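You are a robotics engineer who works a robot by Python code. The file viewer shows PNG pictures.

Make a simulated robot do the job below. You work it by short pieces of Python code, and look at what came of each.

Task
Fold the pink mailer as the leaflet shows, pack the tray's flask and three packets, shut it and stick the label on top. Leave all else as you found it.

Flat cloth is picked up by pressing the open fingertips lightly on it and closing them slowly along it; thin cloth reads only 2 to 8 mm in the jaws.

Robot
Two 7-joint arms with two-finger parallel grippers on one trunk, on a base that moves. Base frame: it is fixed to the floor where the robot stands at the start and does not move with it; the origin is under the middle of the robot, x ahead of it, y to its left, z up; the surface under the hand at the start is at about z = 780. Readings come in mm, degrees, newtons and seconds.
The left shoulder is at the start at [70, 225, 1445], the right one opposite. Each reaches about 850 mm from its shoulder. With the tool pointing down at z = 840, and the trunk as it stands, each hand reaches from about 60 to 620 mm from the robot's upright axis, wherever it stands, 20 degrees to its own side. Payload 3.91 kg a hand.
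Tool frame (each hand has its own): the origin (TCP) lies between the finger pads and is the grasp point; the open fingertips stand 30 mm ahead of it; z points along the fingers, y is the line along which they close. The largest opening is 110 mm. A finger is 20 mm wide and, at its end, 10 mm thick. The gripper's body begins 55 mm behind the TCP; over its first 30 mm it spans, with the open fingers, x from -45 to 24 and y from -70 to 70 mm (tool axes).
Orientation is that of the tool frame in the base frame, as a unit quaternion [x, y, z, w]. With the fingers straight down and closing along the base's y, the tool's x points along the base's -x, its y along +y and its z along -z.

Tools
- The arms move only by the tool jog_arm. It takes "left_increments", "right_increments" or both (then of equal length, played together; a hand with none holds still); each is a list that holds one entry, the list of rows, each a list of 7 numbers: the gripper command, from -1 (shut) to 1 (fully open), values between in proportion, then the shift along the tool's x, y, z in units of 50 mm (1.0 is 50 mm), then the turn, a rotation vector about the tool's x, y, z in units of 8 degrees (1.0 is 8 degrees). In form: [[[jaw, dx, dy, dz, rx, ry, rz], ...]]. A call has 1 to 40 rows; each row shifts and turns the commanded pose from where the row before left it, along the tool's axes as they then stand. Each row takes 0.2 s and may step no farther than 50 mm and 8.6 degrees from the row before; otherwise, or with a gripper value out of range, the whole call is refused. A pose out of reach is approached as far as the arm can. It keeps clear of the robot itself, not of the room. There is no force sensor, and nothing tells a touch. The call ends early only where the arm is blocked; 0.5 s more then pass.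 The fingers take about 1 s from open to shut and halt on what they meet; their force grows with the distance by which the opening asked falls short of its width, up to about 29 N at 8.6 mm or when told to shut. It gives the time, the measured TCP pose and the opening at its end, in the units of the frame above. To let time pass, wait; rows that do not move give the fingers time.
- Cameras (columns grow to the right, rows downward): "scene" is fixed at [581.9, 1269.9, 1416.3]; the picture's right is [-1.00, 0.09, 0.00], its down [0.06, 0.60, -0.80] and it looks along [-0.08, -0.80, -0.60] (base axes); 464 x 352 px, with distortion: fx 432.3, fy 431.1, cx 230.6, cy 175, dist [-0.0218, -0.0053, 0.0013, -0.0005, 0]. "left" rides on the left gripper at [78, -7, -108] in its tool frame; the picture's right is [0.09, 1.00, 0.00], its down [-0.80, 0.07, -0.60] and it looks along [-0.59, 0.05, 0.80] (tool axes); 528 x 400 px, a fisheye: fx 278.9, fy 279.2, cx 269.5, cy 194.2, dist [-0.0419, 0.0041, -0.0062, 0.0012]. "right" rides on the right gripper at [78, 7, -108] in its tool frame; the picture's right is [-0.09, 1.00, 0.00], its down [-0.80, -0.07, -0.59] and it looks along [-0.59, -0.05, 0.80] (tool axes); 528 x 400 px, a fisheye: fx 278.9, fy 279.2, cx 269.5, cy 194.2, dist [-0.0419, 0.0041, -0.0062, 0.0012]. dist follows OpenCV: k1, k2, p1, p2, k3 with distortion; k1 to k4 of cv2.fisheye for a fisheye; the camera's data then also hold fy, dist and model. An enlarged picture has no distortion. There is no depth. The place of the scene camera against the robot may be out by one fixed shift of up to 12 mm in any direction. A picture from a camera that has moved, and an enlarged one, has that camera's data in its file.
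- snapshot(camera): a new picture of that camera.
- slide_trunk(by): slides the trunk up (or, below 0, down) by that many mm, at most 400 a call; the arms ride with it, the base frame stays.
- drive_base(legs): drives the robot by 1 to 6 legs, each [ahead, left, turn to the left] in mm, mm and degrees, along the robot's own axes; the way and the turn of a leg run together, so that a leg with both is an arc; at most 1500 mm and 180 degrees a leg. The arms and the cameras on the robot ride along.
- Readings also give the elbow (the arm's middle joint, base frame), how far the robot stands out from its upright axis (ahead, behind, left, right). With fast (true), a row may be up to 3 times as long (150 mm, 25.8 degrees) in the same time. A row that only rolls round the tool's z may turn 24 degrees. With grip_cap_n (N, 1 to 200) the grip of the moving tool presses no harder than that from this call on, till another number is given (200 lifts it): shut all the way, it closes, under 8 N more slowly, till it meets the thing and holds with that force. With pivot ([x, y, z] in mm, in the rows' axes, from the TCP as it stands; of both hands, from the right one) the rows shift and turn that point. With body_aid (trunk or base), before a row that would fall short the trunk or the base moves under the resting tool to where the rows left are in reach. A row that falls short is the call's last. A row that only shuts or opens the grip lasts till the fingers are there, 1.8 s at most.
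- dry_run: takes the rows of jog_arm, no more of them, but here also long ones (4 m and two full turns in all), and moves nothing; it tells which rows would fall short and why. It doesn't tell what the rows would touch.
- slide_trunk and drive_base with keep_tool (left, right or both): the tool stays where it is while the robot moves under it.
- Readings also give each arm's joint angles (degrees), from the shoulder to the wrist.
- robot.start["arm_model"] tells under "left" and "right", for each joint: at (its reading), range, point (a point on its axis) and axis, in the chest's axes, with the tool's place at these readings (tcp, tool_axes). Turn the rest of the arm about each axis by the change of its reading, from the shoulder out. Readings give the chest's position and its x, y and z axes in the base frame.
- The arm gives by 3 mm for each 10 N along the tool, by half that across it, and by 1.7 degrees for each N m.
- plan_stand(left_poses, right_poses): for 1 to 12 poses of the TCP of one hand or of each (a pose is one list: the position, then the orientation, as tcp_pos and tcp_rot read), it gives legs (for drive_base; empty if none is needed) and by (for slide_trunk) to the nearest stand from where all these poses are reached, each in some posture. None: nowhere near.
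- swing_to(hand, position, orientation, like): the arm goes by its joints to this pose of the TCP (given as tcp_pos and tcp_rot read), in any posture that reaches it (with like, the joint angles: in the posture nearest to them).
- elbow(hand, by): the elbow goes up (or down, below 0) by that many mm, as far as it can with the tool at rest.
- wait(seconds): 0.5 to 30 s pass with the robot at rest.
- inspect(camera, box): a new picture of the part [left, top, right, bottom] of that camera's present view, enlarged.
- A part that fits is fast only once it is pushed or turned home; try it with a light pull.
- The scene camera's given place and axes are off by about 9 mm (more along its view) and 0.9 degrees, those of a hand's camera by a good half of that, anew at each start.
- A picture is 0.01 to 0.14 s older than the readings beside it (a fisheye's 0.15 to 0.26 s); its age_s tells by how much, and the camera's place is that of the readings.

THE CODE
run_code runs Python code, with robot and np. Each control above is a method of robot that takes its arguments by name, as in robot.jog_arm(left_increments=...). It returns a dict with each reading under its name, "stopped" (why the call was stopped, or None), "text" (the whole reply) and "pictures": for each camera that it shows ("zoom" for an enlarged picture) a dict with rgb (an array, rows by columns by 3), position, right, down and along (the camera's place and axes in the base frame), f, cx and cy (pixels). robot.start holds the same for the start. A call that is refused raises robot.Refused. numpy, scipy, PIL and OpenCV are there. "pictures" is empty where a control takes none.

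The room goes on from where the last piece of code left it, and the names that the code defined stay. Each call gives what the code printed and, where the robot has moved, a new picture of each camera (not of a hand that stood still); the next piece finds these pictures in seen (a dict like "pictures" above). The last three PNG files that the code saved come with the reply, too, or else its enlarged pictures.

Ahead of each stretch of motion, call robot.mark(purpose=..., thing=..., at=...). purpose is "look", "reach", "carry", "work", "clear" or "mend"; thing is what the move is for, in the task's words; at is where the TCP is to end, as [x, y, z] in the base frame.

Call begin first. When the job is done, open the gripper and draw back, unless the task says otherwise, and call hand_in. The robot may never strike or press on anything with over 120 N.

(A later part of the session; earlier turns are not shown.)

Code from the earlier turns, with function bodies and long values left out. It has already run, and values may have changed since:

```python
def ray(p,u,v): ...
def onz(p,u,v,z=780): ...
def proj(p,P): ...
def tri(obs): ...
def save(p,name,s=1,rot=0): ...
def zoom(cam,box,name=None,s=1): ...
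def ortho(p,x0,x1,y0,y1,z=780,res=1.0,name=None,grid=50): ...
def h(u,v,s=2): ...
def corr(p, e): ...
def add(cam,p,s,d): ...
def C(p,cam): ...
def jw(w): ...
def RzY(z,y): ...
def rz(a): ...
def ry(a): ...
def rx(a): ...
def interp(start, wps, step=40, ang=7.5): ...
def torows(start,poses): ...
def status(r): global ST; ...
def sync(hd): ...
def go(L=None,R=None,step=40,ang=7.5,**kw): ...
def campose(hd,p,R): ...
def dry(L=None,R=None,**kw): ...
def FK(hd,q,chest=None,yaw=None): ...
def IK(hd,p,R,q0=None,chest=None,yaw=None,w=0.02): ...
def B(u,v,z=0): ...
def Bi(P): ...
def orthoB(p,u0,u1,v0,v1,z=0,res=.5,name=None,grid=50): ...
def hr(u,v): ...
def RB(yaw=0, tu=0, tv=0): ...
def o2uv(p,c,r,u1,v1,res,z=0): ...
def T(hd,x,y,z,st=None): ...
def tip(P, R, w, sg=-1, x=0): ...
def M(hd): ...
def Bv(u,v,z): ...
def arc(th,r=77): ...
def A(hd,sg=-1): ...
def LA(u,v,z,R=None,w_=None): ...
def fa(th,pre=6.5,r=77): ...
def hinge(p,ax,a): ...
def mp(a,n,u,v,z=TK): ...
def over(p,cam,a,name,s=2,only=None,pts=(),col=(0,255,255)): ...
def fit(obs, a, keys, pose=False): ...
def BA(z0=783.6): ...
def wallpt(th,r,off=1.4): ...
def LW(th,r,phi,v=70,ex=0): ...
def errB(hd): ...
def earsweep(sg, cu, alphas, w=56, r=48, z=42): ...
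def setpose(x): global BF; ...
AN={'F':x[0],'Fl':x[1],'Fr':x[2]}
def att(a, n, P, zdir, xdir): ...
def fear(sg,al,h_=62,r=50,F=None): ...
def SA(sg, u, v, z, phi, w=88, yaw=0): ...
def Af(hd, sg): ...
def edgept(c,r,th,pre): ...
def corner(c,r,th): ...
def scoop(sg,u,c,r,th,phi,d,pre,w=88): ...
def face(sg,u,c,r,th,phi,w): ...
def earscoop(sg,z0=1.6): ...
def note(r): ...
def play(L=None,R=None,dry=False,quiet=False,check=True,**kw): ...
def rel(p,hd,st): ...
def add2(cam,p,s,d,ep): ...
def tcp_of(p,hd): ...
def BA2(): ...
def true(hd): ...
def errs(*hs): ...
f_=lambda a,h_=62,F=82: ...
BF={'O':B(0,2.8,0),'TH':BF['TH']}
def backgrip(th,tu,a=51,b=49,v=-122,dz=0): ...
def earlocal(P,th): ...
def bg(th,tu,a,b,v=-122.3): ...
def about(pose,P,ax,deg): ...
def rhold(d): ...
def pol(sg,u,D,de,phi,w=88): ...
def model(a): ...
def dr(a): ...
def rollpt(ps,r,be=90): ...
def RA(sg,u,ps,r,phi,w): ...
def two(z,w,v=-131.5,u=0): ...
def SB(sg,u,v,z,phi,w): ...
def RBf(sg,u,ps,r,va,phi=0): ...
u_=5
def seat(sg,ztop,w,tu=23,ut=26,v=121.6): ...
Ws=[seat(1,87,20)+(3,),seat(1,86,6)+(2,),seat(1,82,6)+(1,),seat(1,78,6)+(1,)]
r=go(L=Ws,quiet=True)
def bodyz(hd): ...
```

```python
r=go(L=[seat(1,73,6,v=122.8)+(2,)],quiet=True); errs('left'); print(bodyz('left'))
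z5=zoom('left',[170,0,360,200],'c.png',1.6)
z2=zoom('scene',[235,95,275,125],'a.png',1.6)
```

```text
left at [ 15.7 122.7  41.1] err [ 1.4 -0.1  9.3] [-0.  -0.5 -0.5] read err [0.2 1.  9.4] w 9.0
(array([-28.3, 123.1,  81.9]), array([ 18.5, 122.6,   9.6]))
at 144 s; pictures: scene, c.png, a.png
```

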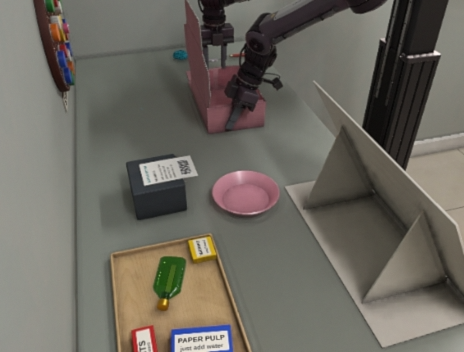

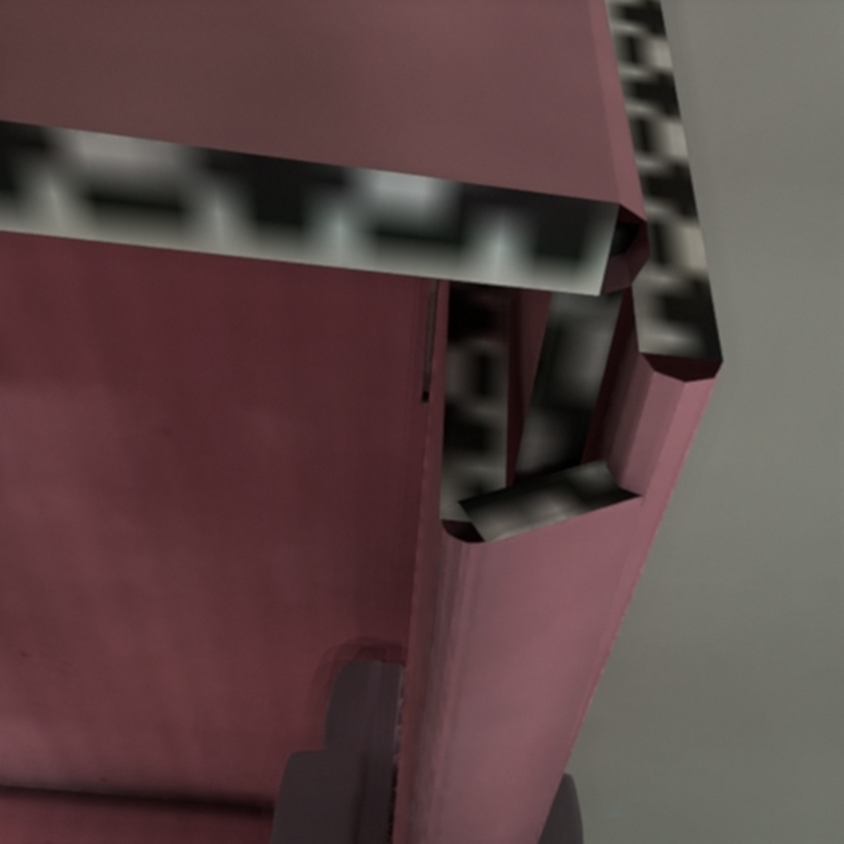

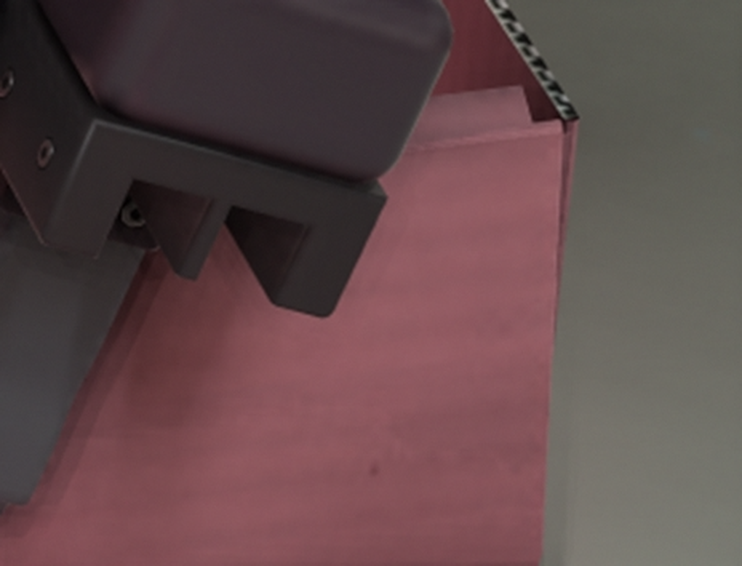

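```python
def onplane(p,cam,s,uv,axis,val):
    q=C(p,cam); d=rz(-BF['TH']).apply(ray(q,*h(*uv,s))); o=Bi(q['position']); return o+d*(val-o[axis])/d[axis]
for uv in [(486,541),(640,495),(460,502),(603,462),(443,520),(470,543)]: print(uv,onplane(z5,'left',1.6,uv,0,-76.5))
for uv in [(640,352),(721,360),(690,380)]: print(uv,onplane(z5,'left',1.6,uv,0,-80.7))
for uv in [(601,295),(618,204)]: print(uv,onplane(z5,'left',1.6,uv,2,78))
print('slot',onplane(z5,'left',1.6,(423,402),2,2.8))
z6=zoom('left',[220,190,320,280],'b.png',1.6)
z7=zoom('scene',[205,85,265,135],'a.png',2)
```

```text
(486, 541) [-76.5 120.3  85.8]
(640, 495) [-76.5 124.8  83.4]
(460, 502) [-76.5 119.6  84.4]
(603, 462) [-76.5 123.8  82.1]
(443, 520) [-76.5 119.1  85.2]
(470, 543) [-76.5 119.9  86. ]
(640, 352) [-80.7 123.6  83.3]
(721, 360) [-80.7 125.7  83.3]
(690, 380) [-80.7 124.8  84.3]
(601, 295) [-79.1 123.3  78. ]
(618, 204) [-81.5 123.2  78. ]
slot [-23.3 117.2   2.8]
at 144 s; pictures: b.png, a.png
```

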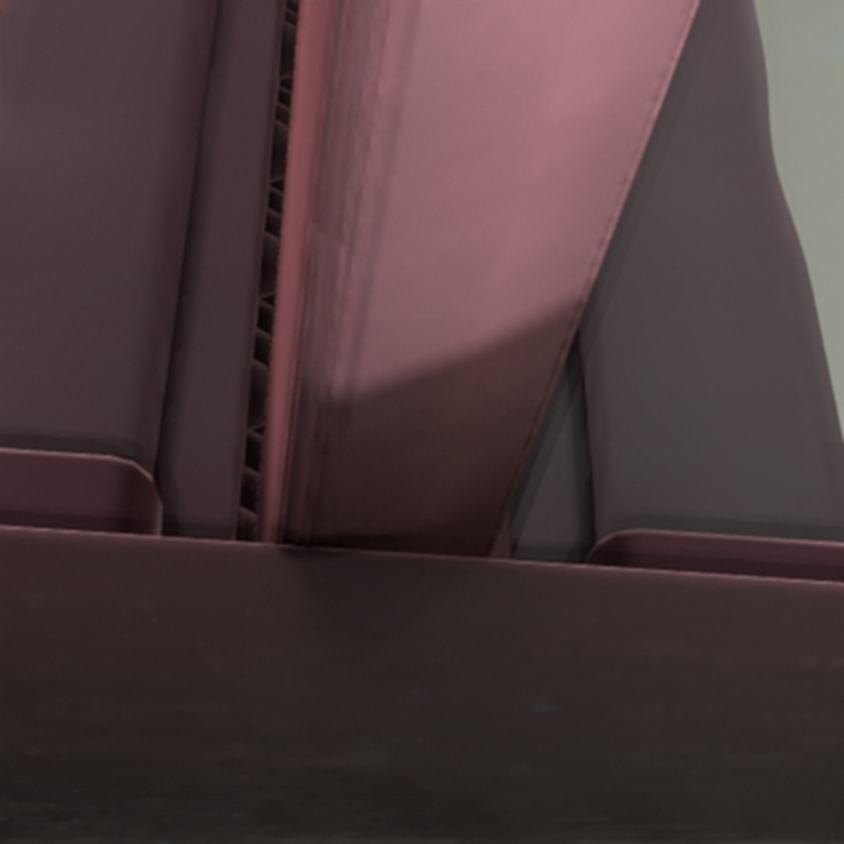

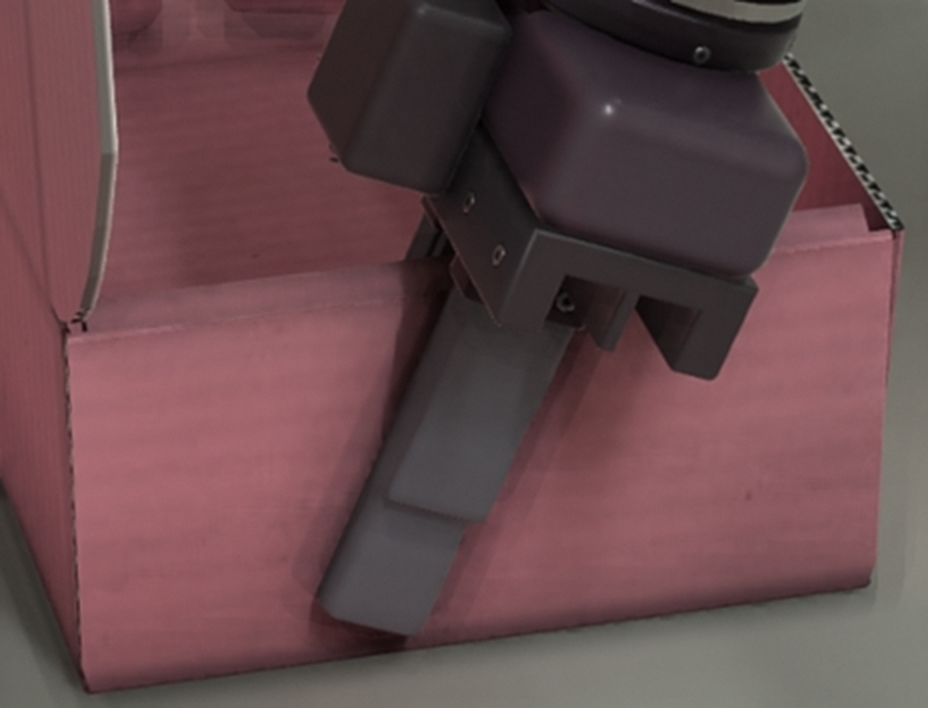

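```python
r=go(L=[seat(1,67.5,6,v=122.8)+(3,)],quiet=True); errs('left'); print(bodyz('left')); print([l for l in r['text'].split('\n') if ':' not in l or 'click' in l])
z5=zoom('left',[170,0,360,200],'c.png',1.6)
z6=zoom('left',[220,190,320,280],'b.png',1.2)
```

```text
left at [ 15.2 125.2  39.3] err [ 1.   2.4 13. ] [-0.1 -0.2 -0.3] read err [ 0.2  1.3 12.7] w 9.2
(array([-28.4, 125.4,  80.3]), array([ 17.9, 125.1,   7.6]))
[]
at 146 s; pictures: scene, c.png, b.png
```

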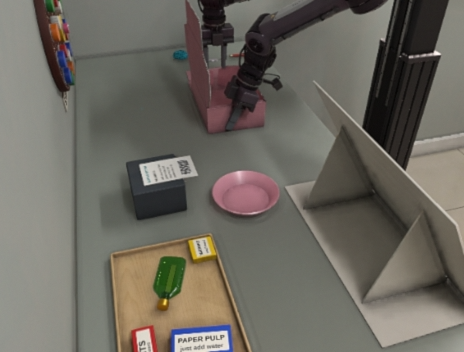

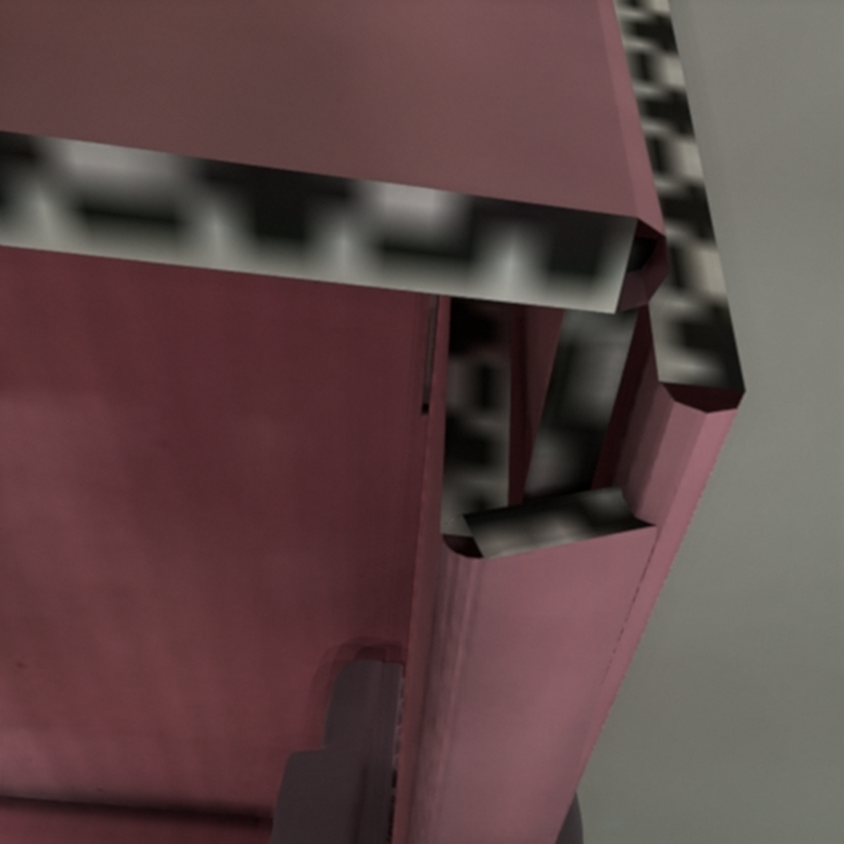

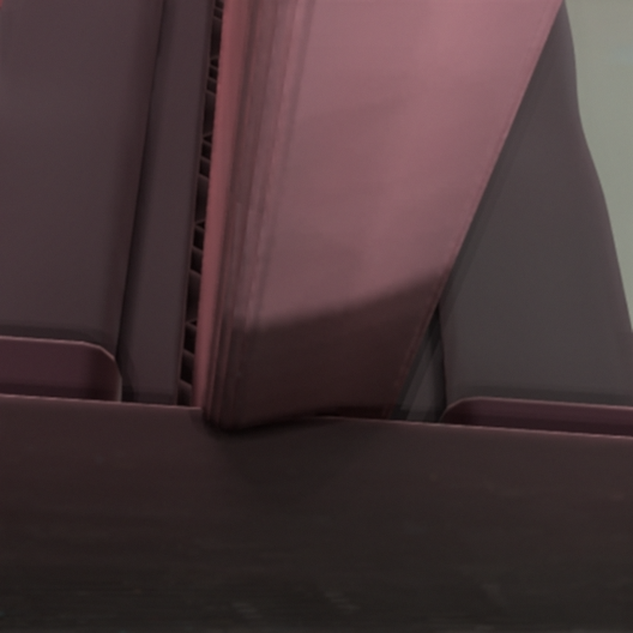

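```python
r=go(L=[seat(1,62,6,v=122.8)+(3,),seat(1,62,6,v=122.8)+(3,)],quiet=True); errs('left'); print(bodyz('left')); print([l for l in r['text'].split('\n') if ':' not in l or 'click' in l])
z5=zoom('left',[170,0,360,200],'c.png',1.6)
z6=zoom('left',[220,190,320,280],'b.png',1.2)
```

```text
left at [ 16.5 124.   36.2] err [ 2.2  1.2 15.5] [-0.   0.2 -0.3] read err [ 0.1  0.8 15.5] w 9.1
(array([-27. , 124.2,  77.6]), array([ 18.9, 124. ,   4.7]))
[]
at 147 s; pictures: scene, c.png, b.png
```

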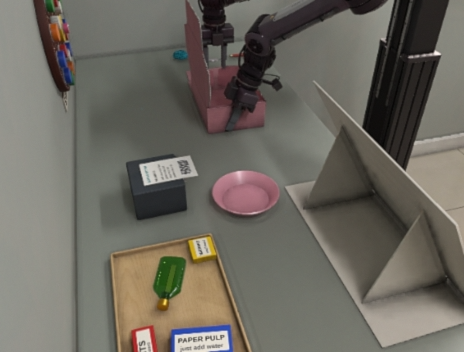

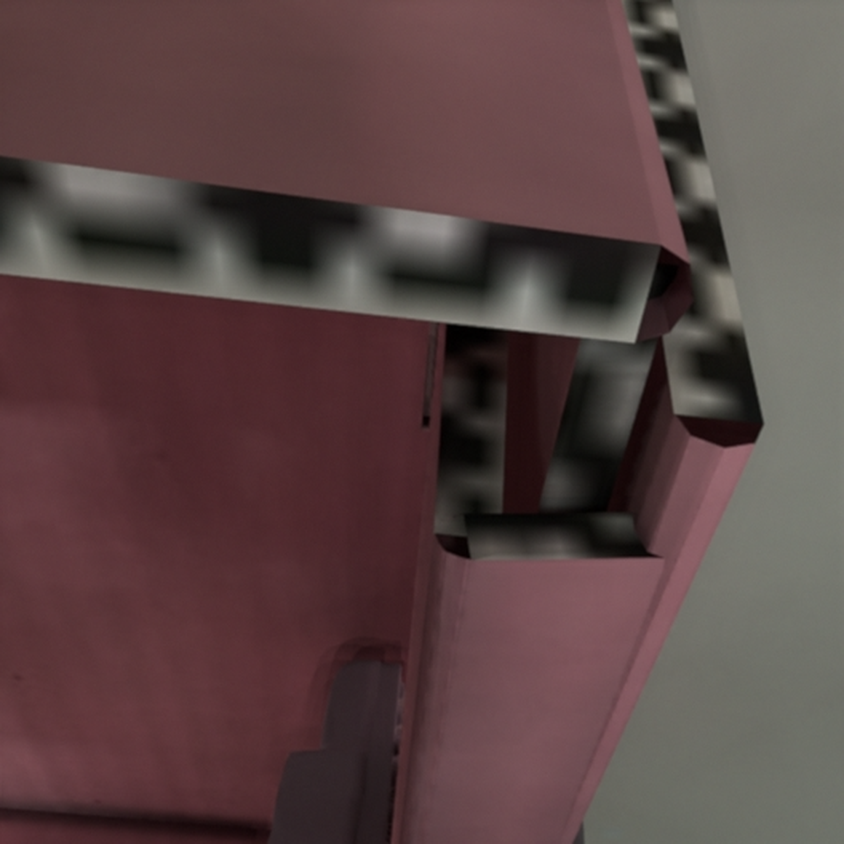

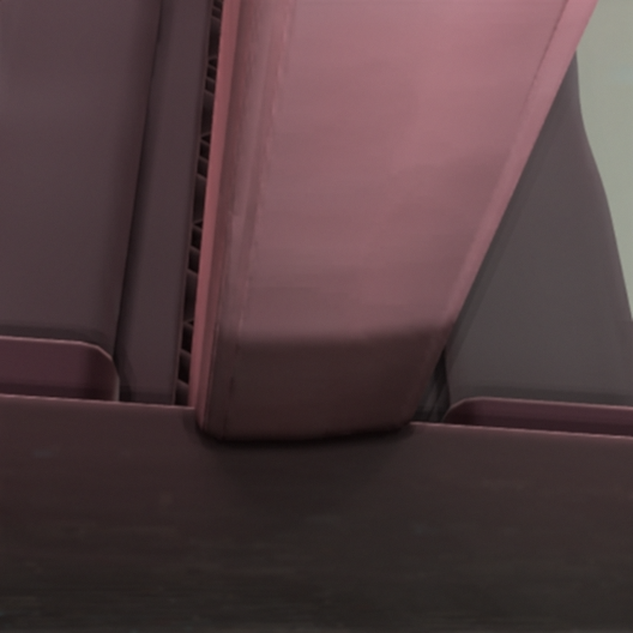

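```python
robot.mark(purpose='work',thing='pink mailer, left tabs (check)',at=seat(1,86,24)[0].tolist())
r=go(L=[seat(1,70,6,v=122.8)+(1,),seat(1,77,8,v=122.6)+(1,),seat(1,79,16,v=122.3)+(1,),seat(1,86,24,v=122)+(2,)],quiet=True); errs()
z5=zoom('left',[170,0,360,200],'c.png',1.6)
```

```text
left at [ 13.8 121.1  45.3] err [-0.5 -0.9  0.6] [-0.2  0.  -0.3] read err [-0.5  1.2 -0.2] w 24.5
right at [  -0.2 -131.6  103.3] err [-0.2 -0.1  5.5] [-0.2 -0.3 -0.2] read err [-0.5  0.8  4.5] w 42.0
at 148 s; pictures: scene, left, c.png
```

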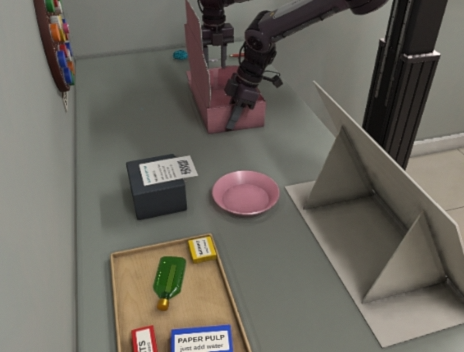

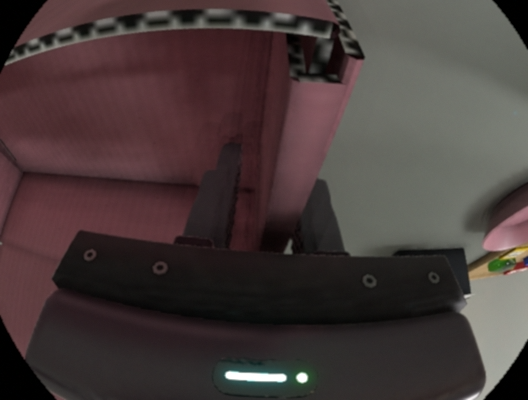

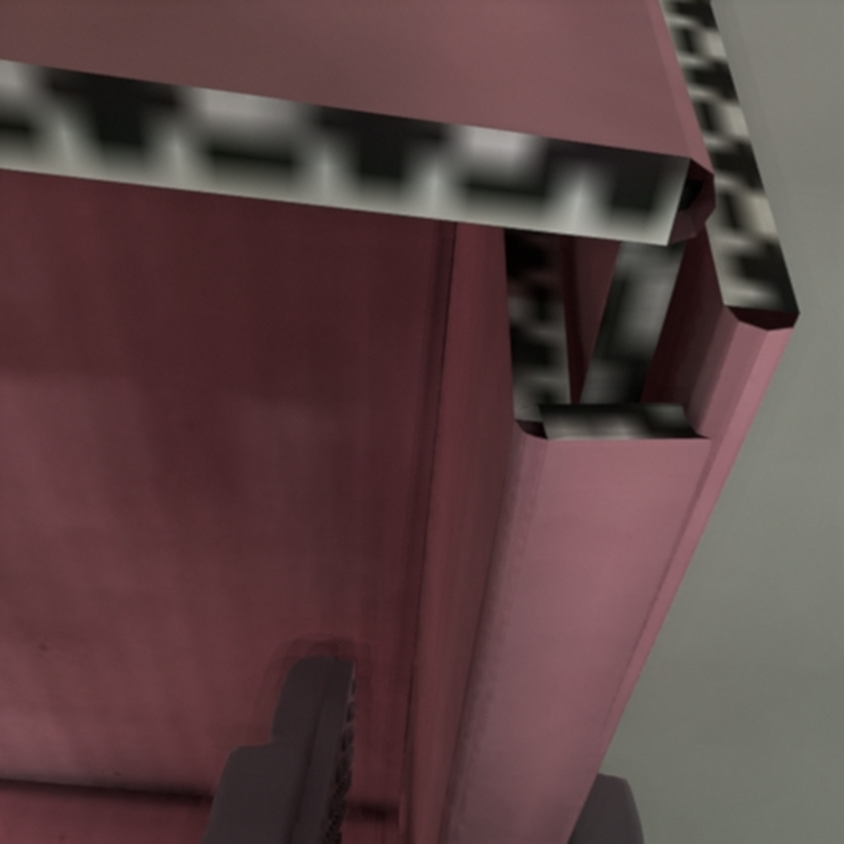

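```python
AN.update(Sl=88,Pl=180,Fl=90,Bl=90,B=86,F=86)
robot.mark(purpose='reach',thing='pink mailer, right side flap',at=SA(-1,0,292,20,3.5)[0].tolist())
r=go(L=[seat(1,86,0,v=122.5)+(1,)],quiet=True)
Wr=[two(76,46)+(1,),two(92,60,v=-140,u=-6)+(1,),(B(-10,-215,118),RB(55),jw(88),4),SA(-1,0,294,45,3.5),SA(-1,0,293,20,3.5)+(1,)]
r=go(R=Wr,L=[seat(1,84,0,v=122.5)+(1,)],ang=8.4,quiet=True); errs()
z2=zoom('scene',[160,40,290,150]); over(z2,'scene',AN,'a.png',only=['F','B','Sl','Ir','Sr'])
z4=zoom('right',[60,0,460,240]); over(z4,'right',AN,'b.png',1.8)
```

```text
left at [ 16.6 123.7  45.7] err [2.3 1.2 2.9] [-0.2 -0.4  0. ] read err [1.7 0.4 1.8] w 9.0
right at [   0.4 -252.9   53. ] err [ 0.4 -2.   0.4] [-0.2 -0.2 -0.1] read err [ 0.6 -1.  -0. ] w 88.3
at 153 s; pictures: scene, right, left, a.png, b.png
```

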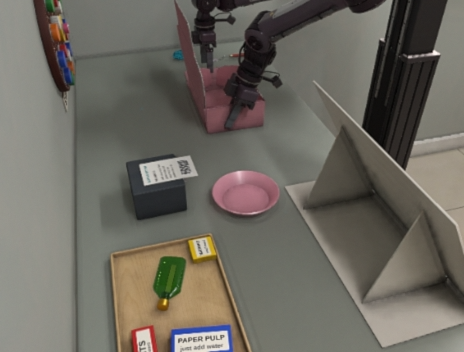

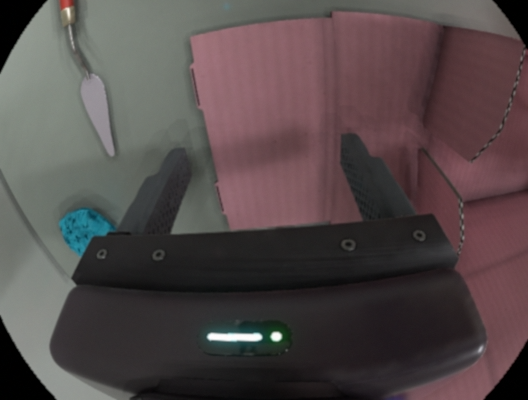

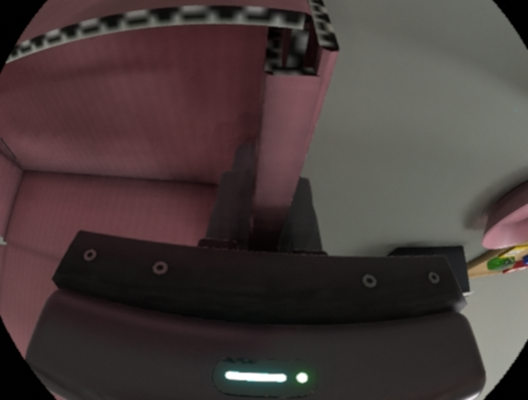

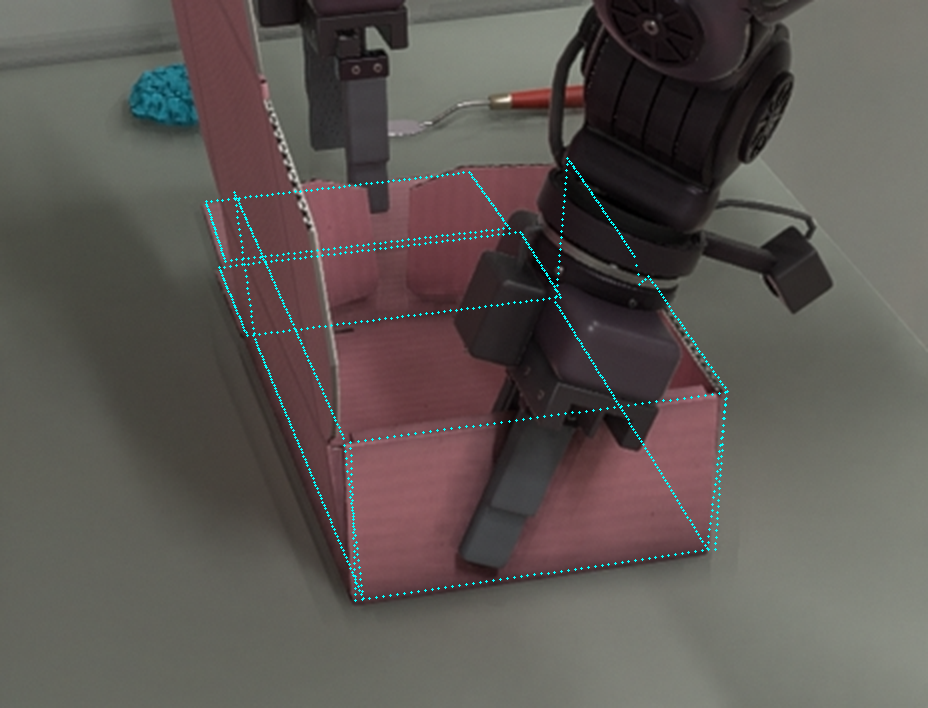

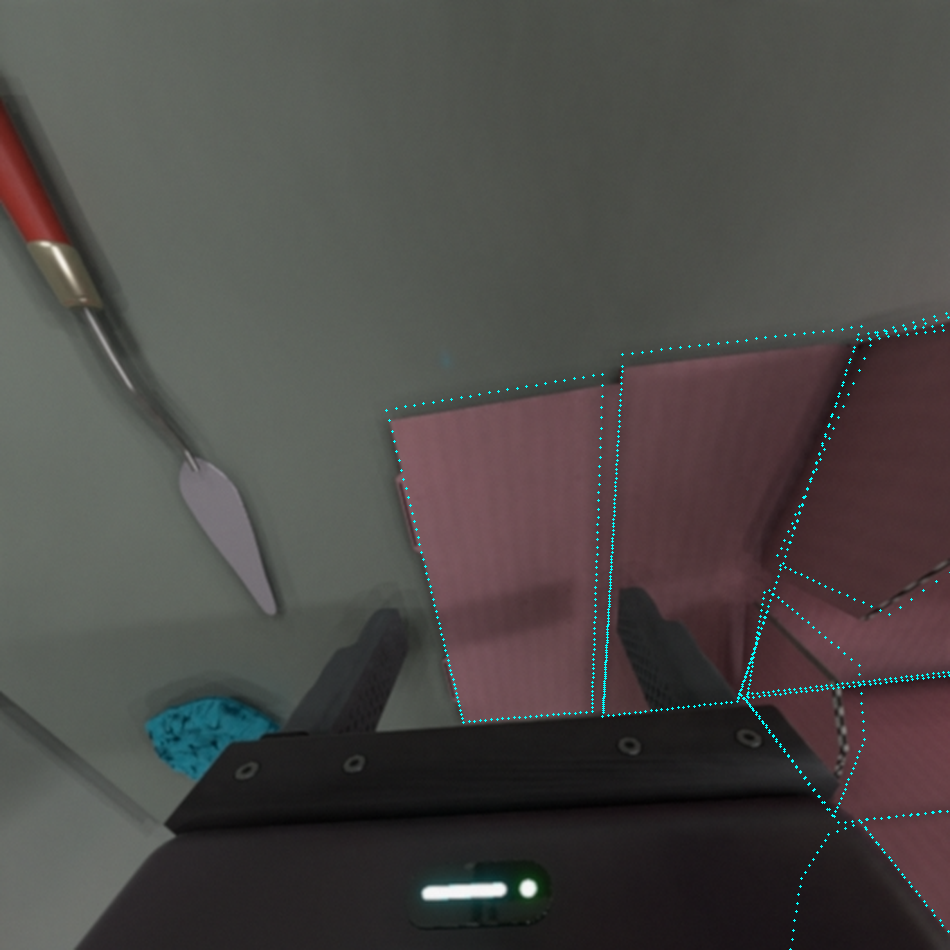

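```python
sg=-1;u_=2
robot.mark(purpose='work',thing='pink mailer, right side flap',at=SA(sg,u_,*edgept(208.5,75,48,7),3.5)[0].tolist())
r=go(R=[SA(sg,u_,289,-1.2,3.5)+(2,),SA(sg,u_,275,-1.2,3.5)+(2,)],quiet=True); errs(); print(Af('right',-1))
r=go(R=[SA(sg,u_,*edgept(207,75,a,7),3.5)+(1,) for a in (5,12,20,29,38,47)],quiet=True); errs('right'); print(Af('right',-1))
r=go(R=[SA(sg,u_,272,58,7)+(1,),SA(sg,u_,290,36,12)+(1,),SA(sg,u_,292,18,15)+(1,)],quiet=True); errs()
z4=zoom('right',[60,0,460,240]); over(z4,'right',{**AN,'Pr':6},'b.png',1.8)
```

```text
left at [ 17.7 125.9  46. ] err [3.4 3.4 3.2] [ 0.2 -0.5 -0.1] read err [2.3 4.5 2.6] w 9.0
right at [   0.2 -237.4   32.2] err [-1.8 -4.4  0.8] [-0.9 -0.2 -0.3] read err [-0.8 -4.7  1.4] w 89.6
[   1.1 -281.1    1. ]
right at [   2.  -210.5   81.6] err [-0.   0.8 -0.8] [-0.3 -0.3 -0. ] read err [ 0.4 -1.5 -0.4] w 88.4
[   2.4 -255.3   49.6]
left at [ 17.9 124.   45.4] err [3.6 1.5 2.7] [-0.  -0.6  0.2] read err [2.  1.8 3.4] w 9.0
right at [   1.8 -258.9   59.5] err [-0.2 -1.6  1.2] [-0.3 -0.3  0.1] read err [-0.7 -3.2  0.7] w 88.4
at 157 s; pictures: scene, right, b.png
```

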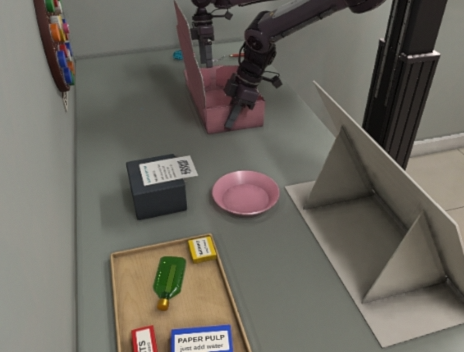

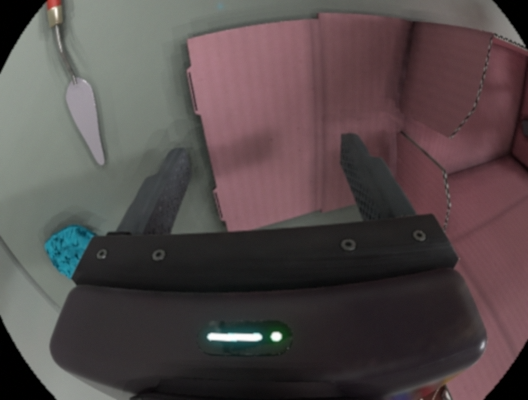

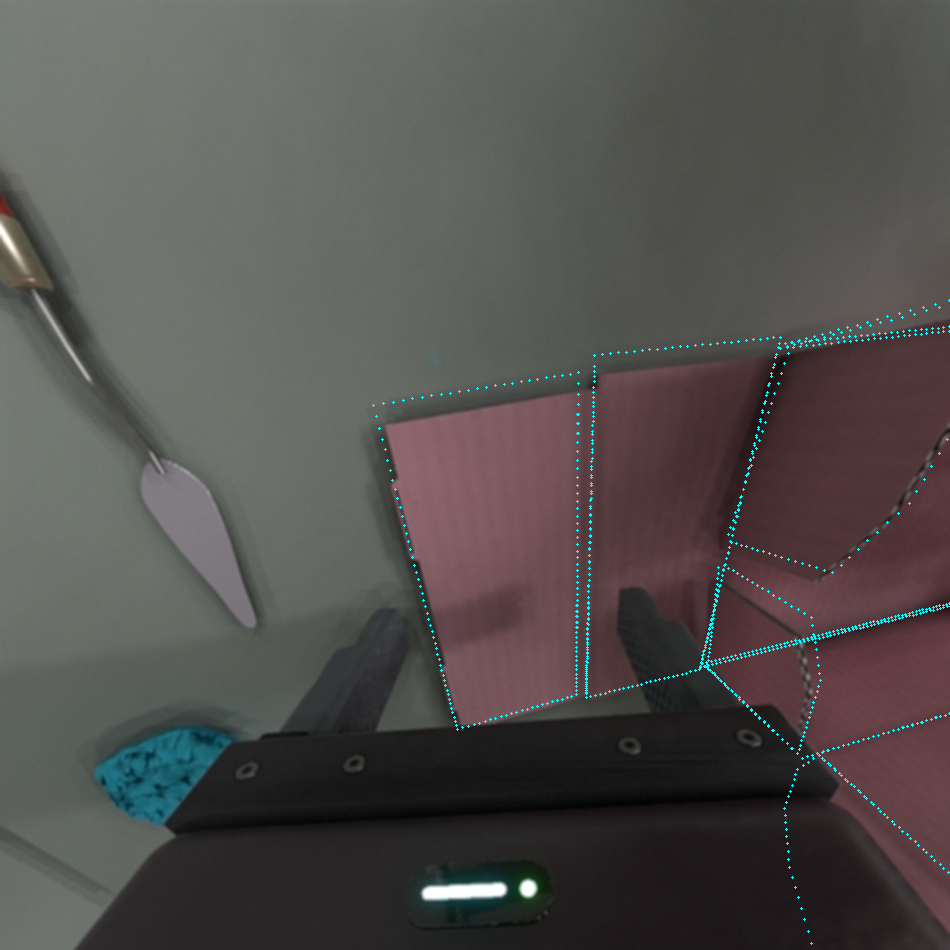

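```python
z2=zoom('scene',[175,55,245,100],'a.png',2)
z6=zoom('right',[160,10,340,240],'b.png',1.9)
```

```text
at 157 s; pictures: a.png, b.png
```

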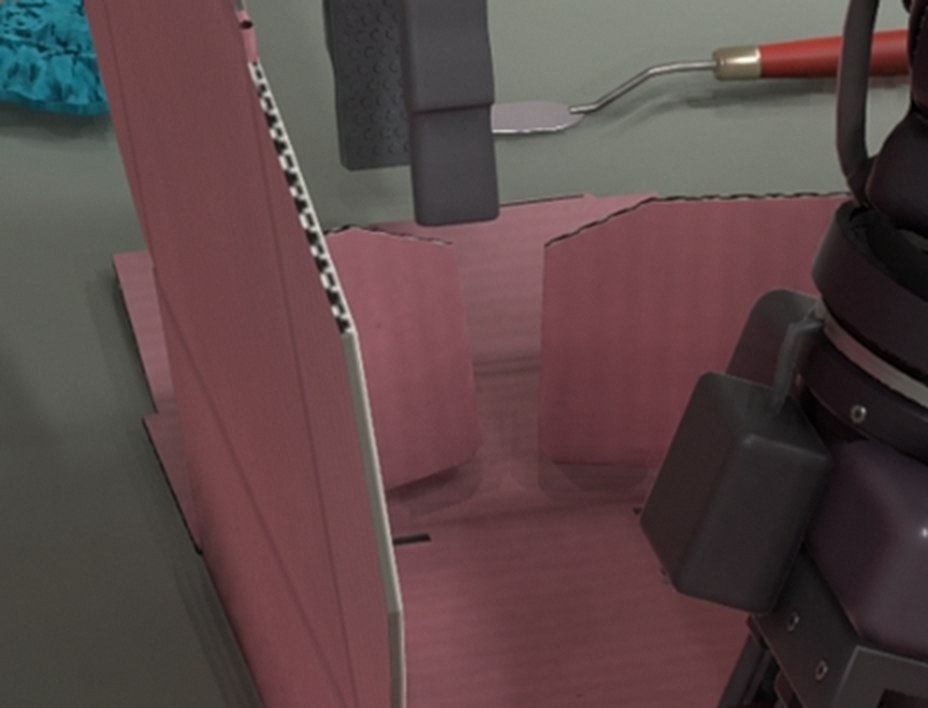

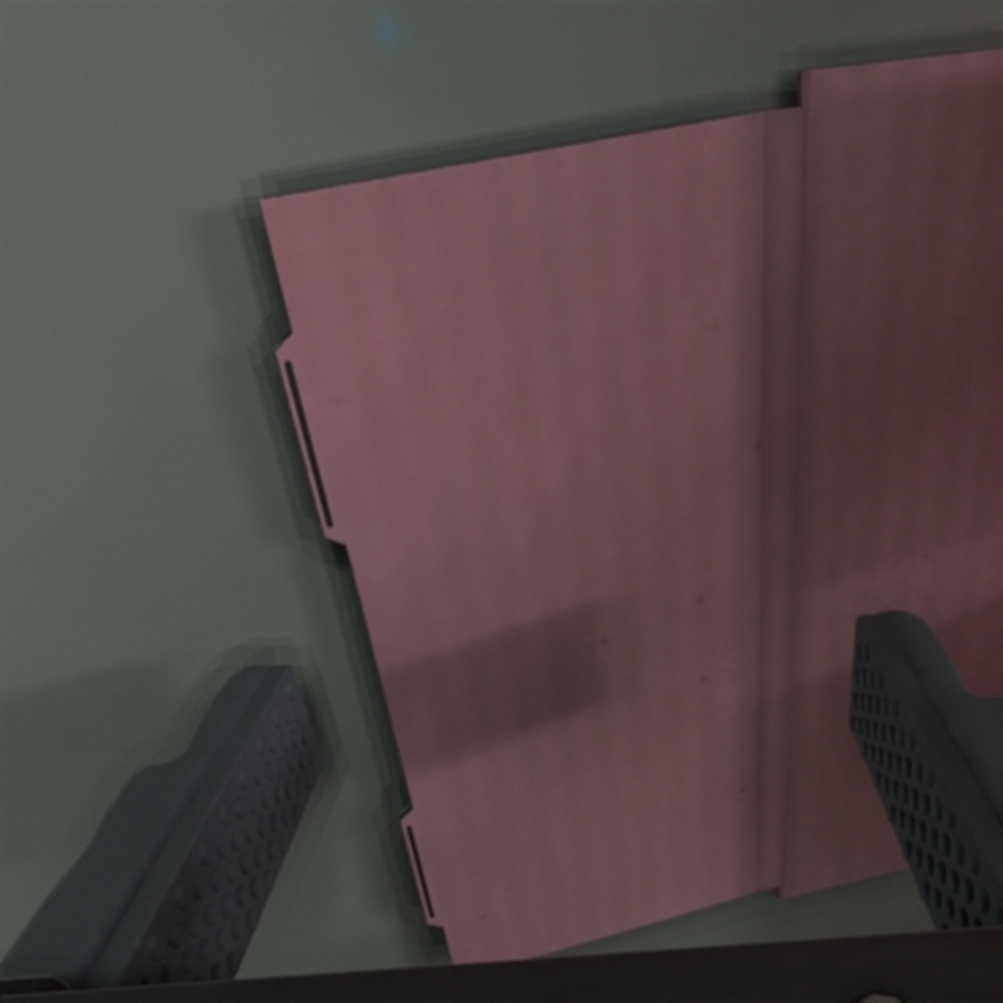

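```python
ob=[(z2,'scene',2,uv,n,u,v) for uv,n,u,v in [((113,255),'Ir',73.5,-283.5),((143,416),'Sr',81,-203),((430,538),'base',25.6,-119),((653,193),'Ir',-73.5,-283.5),((452,243),'Br',138.5,-197),((546,244),'Fr',-138.5,-197)]]
ob+=[(z6,'right',1.9,uv,n,u,v) for uv,n,u,v in [((261,200),'Ir',-73.5,-283.5),((801,72),'Sr',-81,-203),((779,897),'Sr',81,-203)]]
ob+=[(z4,'right',1.8,uv,n,u,v) for uv,n,u,v in [((457,729),'Ir',73.5,-283.5),((818,579),'Fr',-138.5,-197),((802,644),'Br',138.5,-197)]]
x=fit(ob,{**AN,'Pr':3},['Pr','B','F','Br','Fr'],True)
for a,b in [((113,255),(z4,457,729,1.8)),((653,193),(z6,261,200,1.9)),((143,416),(z6,779,897,1.9))]:
    X,e=tri([(C(z2,'scene'),*h(*a,2)),(C(b[0],'right'),*h(b[1],b[2],b[3]))]); print(Bi(X),np.array(e))
```

```text
{'Pr': 4.4, 'B': 84.3, 'F': 86.9, 'Br': 75.7, 'Fr': 76.0, 'du': 3.4, 'dv': 1.7, 'dth': 0.5} res [-6.  1. -6. -3. -2. -2.  0.  0. -3. -1. -0. -1. -3. -1.  3. -8.  4.  7.
  7.  3.  0.  3.  1. -5.]
[  77.1 -284.     7.3] [0.2 0.2]
[ -67.6 -281.7    8.9] [0.1 0.1]
[  84.5 -201.1    1.6] [0. 0.]
at 157 s; pictures: none, as the robot has not moved
```

```python
setpose(x); AN.update(zip(['Pr','B','F','Br','Fr'],x))
u_=0
W0=[SA(sg,u_,289,0.9,14)+(2,),SA(sg,u_,278.5,0.9,14)+(2,)]
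W1=[scoop(sg,u_,208,76,14,21,7.5,4.5),scoop(sg,u_,208,76,26,28,9.5,4.5),SA(sg,u_,257,43,32)+(1,),pol(sg,u_,134,29,35),pol(sg,u_,128,42,35),pol(sg,u_,126,53,34)]
robot.mark(purpose='work',thing='pink mailer, right side wall',at=pol(sg,0,120,98,15)[0].tolist())
r=go(R=W0+W1,quiet=True); errs()
z2=zoom('scene',[160,35,280,125],'a.png',2)
z4=zoom('right',[100,0,500,240],'b.png',1.8)
```

```text
{'O': array([495.1, 137.4, 780.5]), 'TH': np.float64(9.963584731107655)}
left at [ 15.7 121.9  45.4] err [3.8 1.2 2.7] [ 0.  -0.6  0.2] read err [2.2 1.7 3.4] w 9.0
right at [   0.8 -182.8  152.8] err [ 0.8 -2.2  1.3] [-0.3 -0.1 -0.4] read err [ 0.3 -0.6  2. ] w 88.6
at 163 s; pictures: scene, right, a.png, b.png
```

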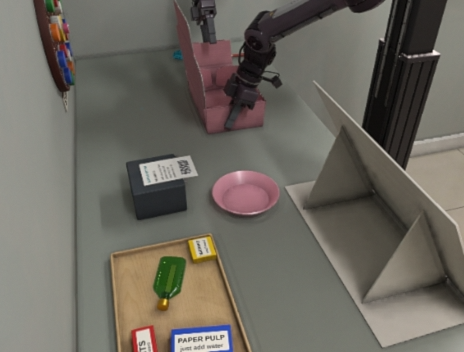

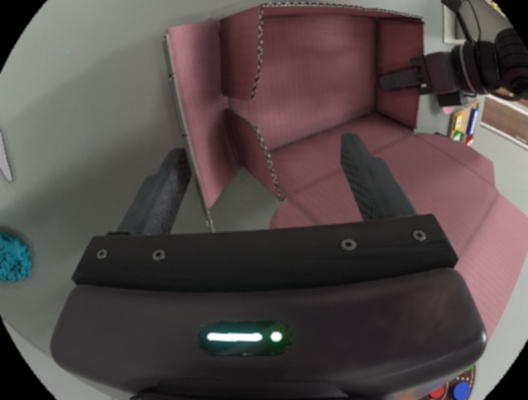

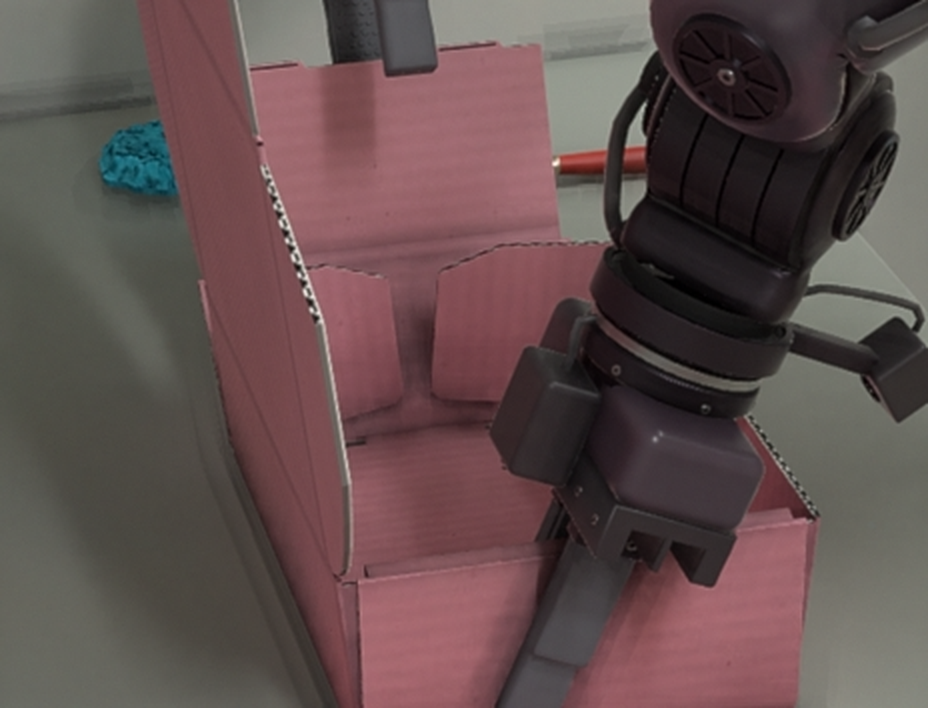

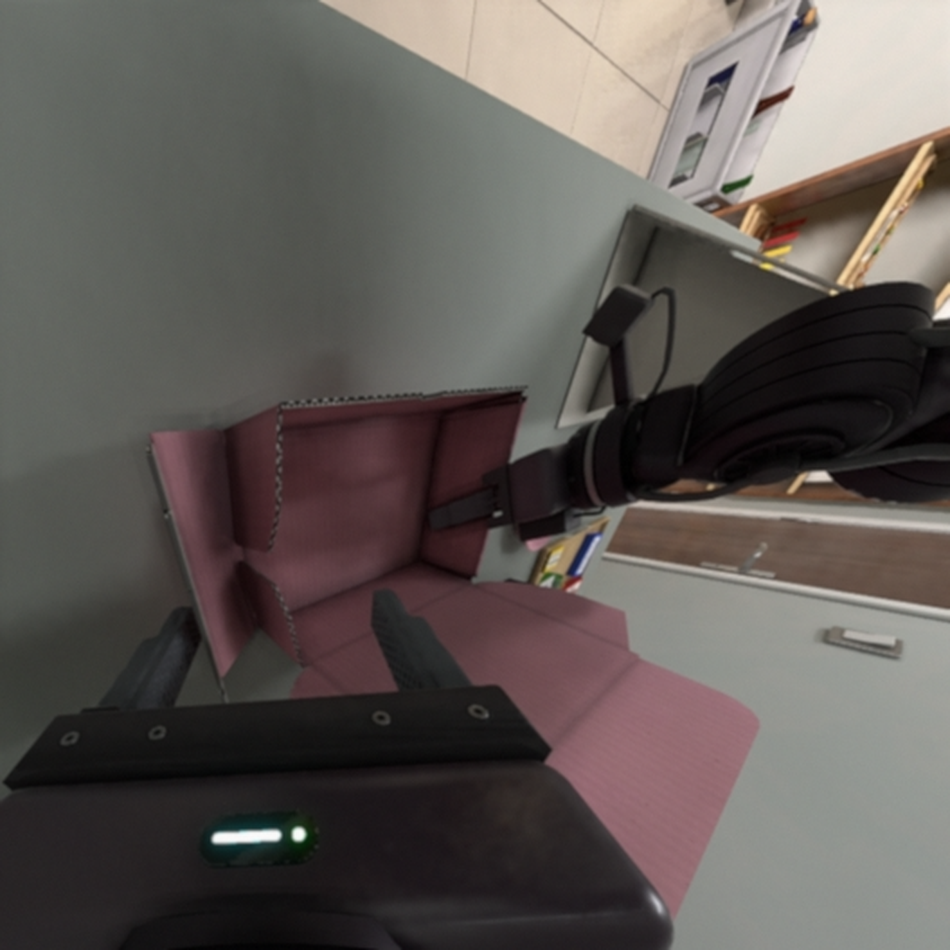

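```python
ob=[(z2,'scene',2,uv,n,u,v) for uv,n,u,v in [((541,44),'Ir',-73.5,-283.5),((199,281),'Sr',81,-203),((366,441),'base',25.6,-119),((389,277),'Br',138.5,-197),((439,271),'Fr',-138.5,-197),((403,398),'Br',86,-197),((431,393),'Fr',-86,-197)]]
ob+=[(z4,'right',1.8,uv,n,u,v) for uv,n,u,v in [((155,433),'Ir',-73.5,-283.5),((222,679),'Sr',81,-203),((270,547),'Fr',-138.5,-197),((277,584),'Br',138.5,-197),((283,406),'F',-156,-122.5),((301,664),'B',155,-122.5),((524,390),'F',-156,122.5)]]
x=fit(ob,{**AN,'Sr':30,'Pr':50},['Sr','Pr','B','F','Br','Fr'],True)
```

```text
{'Sr': 39.9, 'Pr': 37.4, 'B': 85.0, 'F': 85.6, 'Br': 82.2, 'Fr': 80.9, 'du': 1.1, 'dv': -1.6, 'dth': -0.8} res [ 5.  1.  0. -3.  0. -1.  1.  1.  1.  1.  1. -4.  2. -2. -0.  7. -1. -2.
  1.  3. -0. -3.  1. -0.  1.  1.  4.  2.]
at 163 s; pictures: none, as the robot has not moved
```

```python
setpose(x); AN.update(zip(['Sr','Pr','B','F','Br','Fr'],x))
Wr=[pol(sg,u_,124,65,30),pol(sg,u_,122,78,24),pol(sg,u_,121,89,20),RA(sg,u_,26,41,17,84),RA(sg,u_,42,40,14,76)]
Wr2=[RA(sg,u_,58,39,11,68),RA(sg,u_,74,38,8,62),RA(sg,u_,88,37,5,60)]
robot.mark(purpose='work',thing='pink mailer, right inner wall',at=Wr2[-1][0].tolist())
print(dry(R=Wr+Wr2)['text'])
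r=go(R=Wr,quiet=True); errs()
z2=zoom('scene',[160,35,280,125],'a.png',2)
z4=zoom('right',[100,0,460,240],'b.png',1.8)
```

```text
{'O': array([496.5, 136. , 780.5]), 'TH': np.float64(9.148342613314227)}
every row is in reach
left at [ 12.6 123.7  45.4] err [3.6 1.3 2.6] [-0.  -0.6  0.1] read err [1.9 1.6 3.4] w 9.0
right at [ -1.6 -65.6 156.1] err [-1.6  1.2  2. ] [-0.3 -0.3 -0.2] read err [0.3 0.6 1.4] w 76.2
at 164 s; pictures: scene, right, a.png, b.png
```

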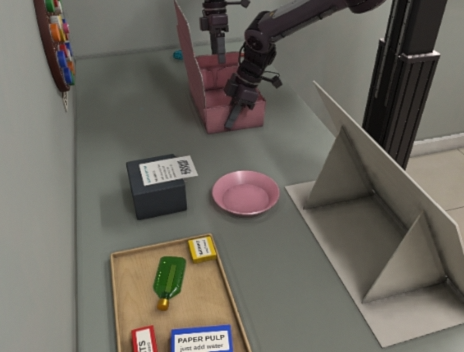

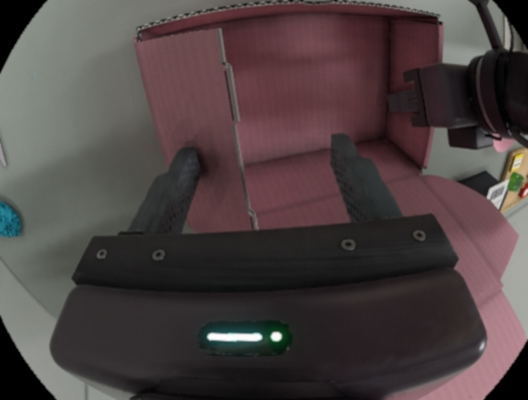

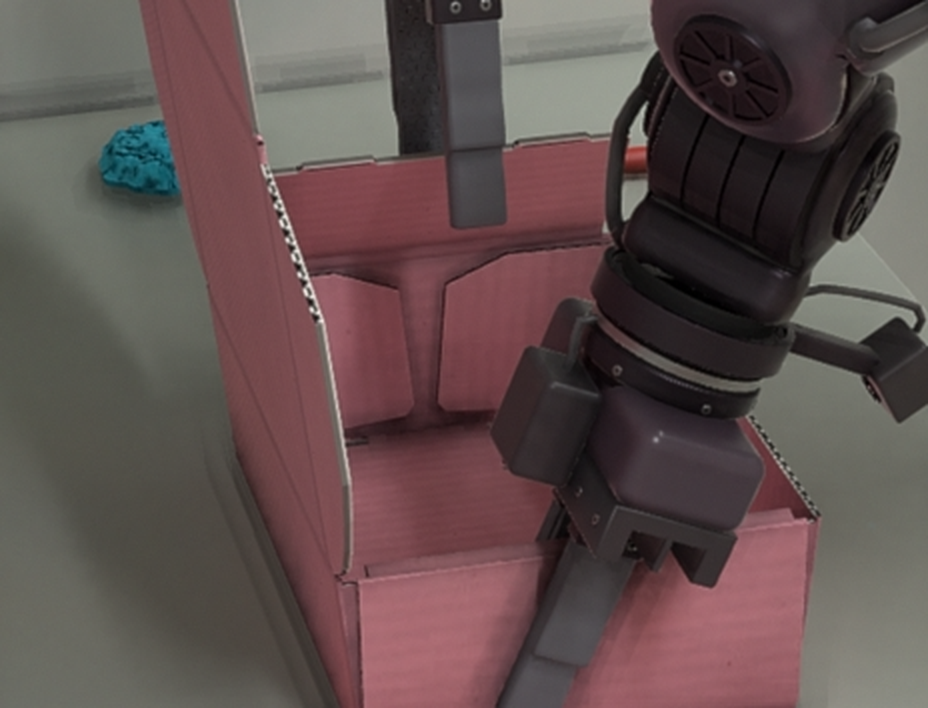

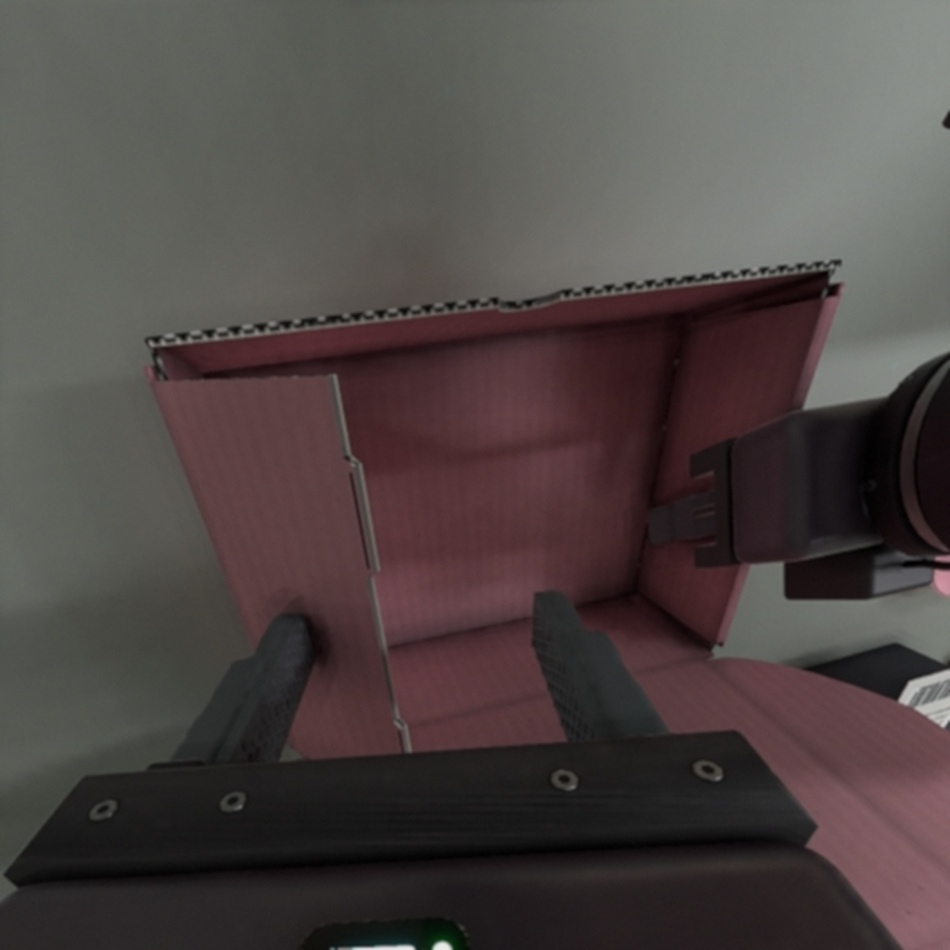

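```python
Wh=[SA(sg,u_,83,85,5,46)+(1,),SA(sg,u_,84,85,4,32)+(1,),SA(sg,u_,85,85,2,20)+(1,),SA(sg,u_,85,85,0,20)+(1,),SB(sg,u_,65,85.5,-5,20)+(1,),SB(sg,u_,65,86,-5,38)+(1,),SB(sg,u_,65,86,-5,56)+(1,),SB(sg,u_,65,85.5,-4,74)+(2,)]
r=go(R=Wr2+Wh,quiet=True); errs('right')
z4=zoom('right',[100,0,460,240],'b.png',1.6)
```

```text
right at [  0.5 -99.4 118.4] err [0.5 0.4 0.4] [-0.5 -0.4 -0.2] read err [-0.1 -0.8 -0.9] w 74.6
at 167 s; pictures: scene, right, b.png
```

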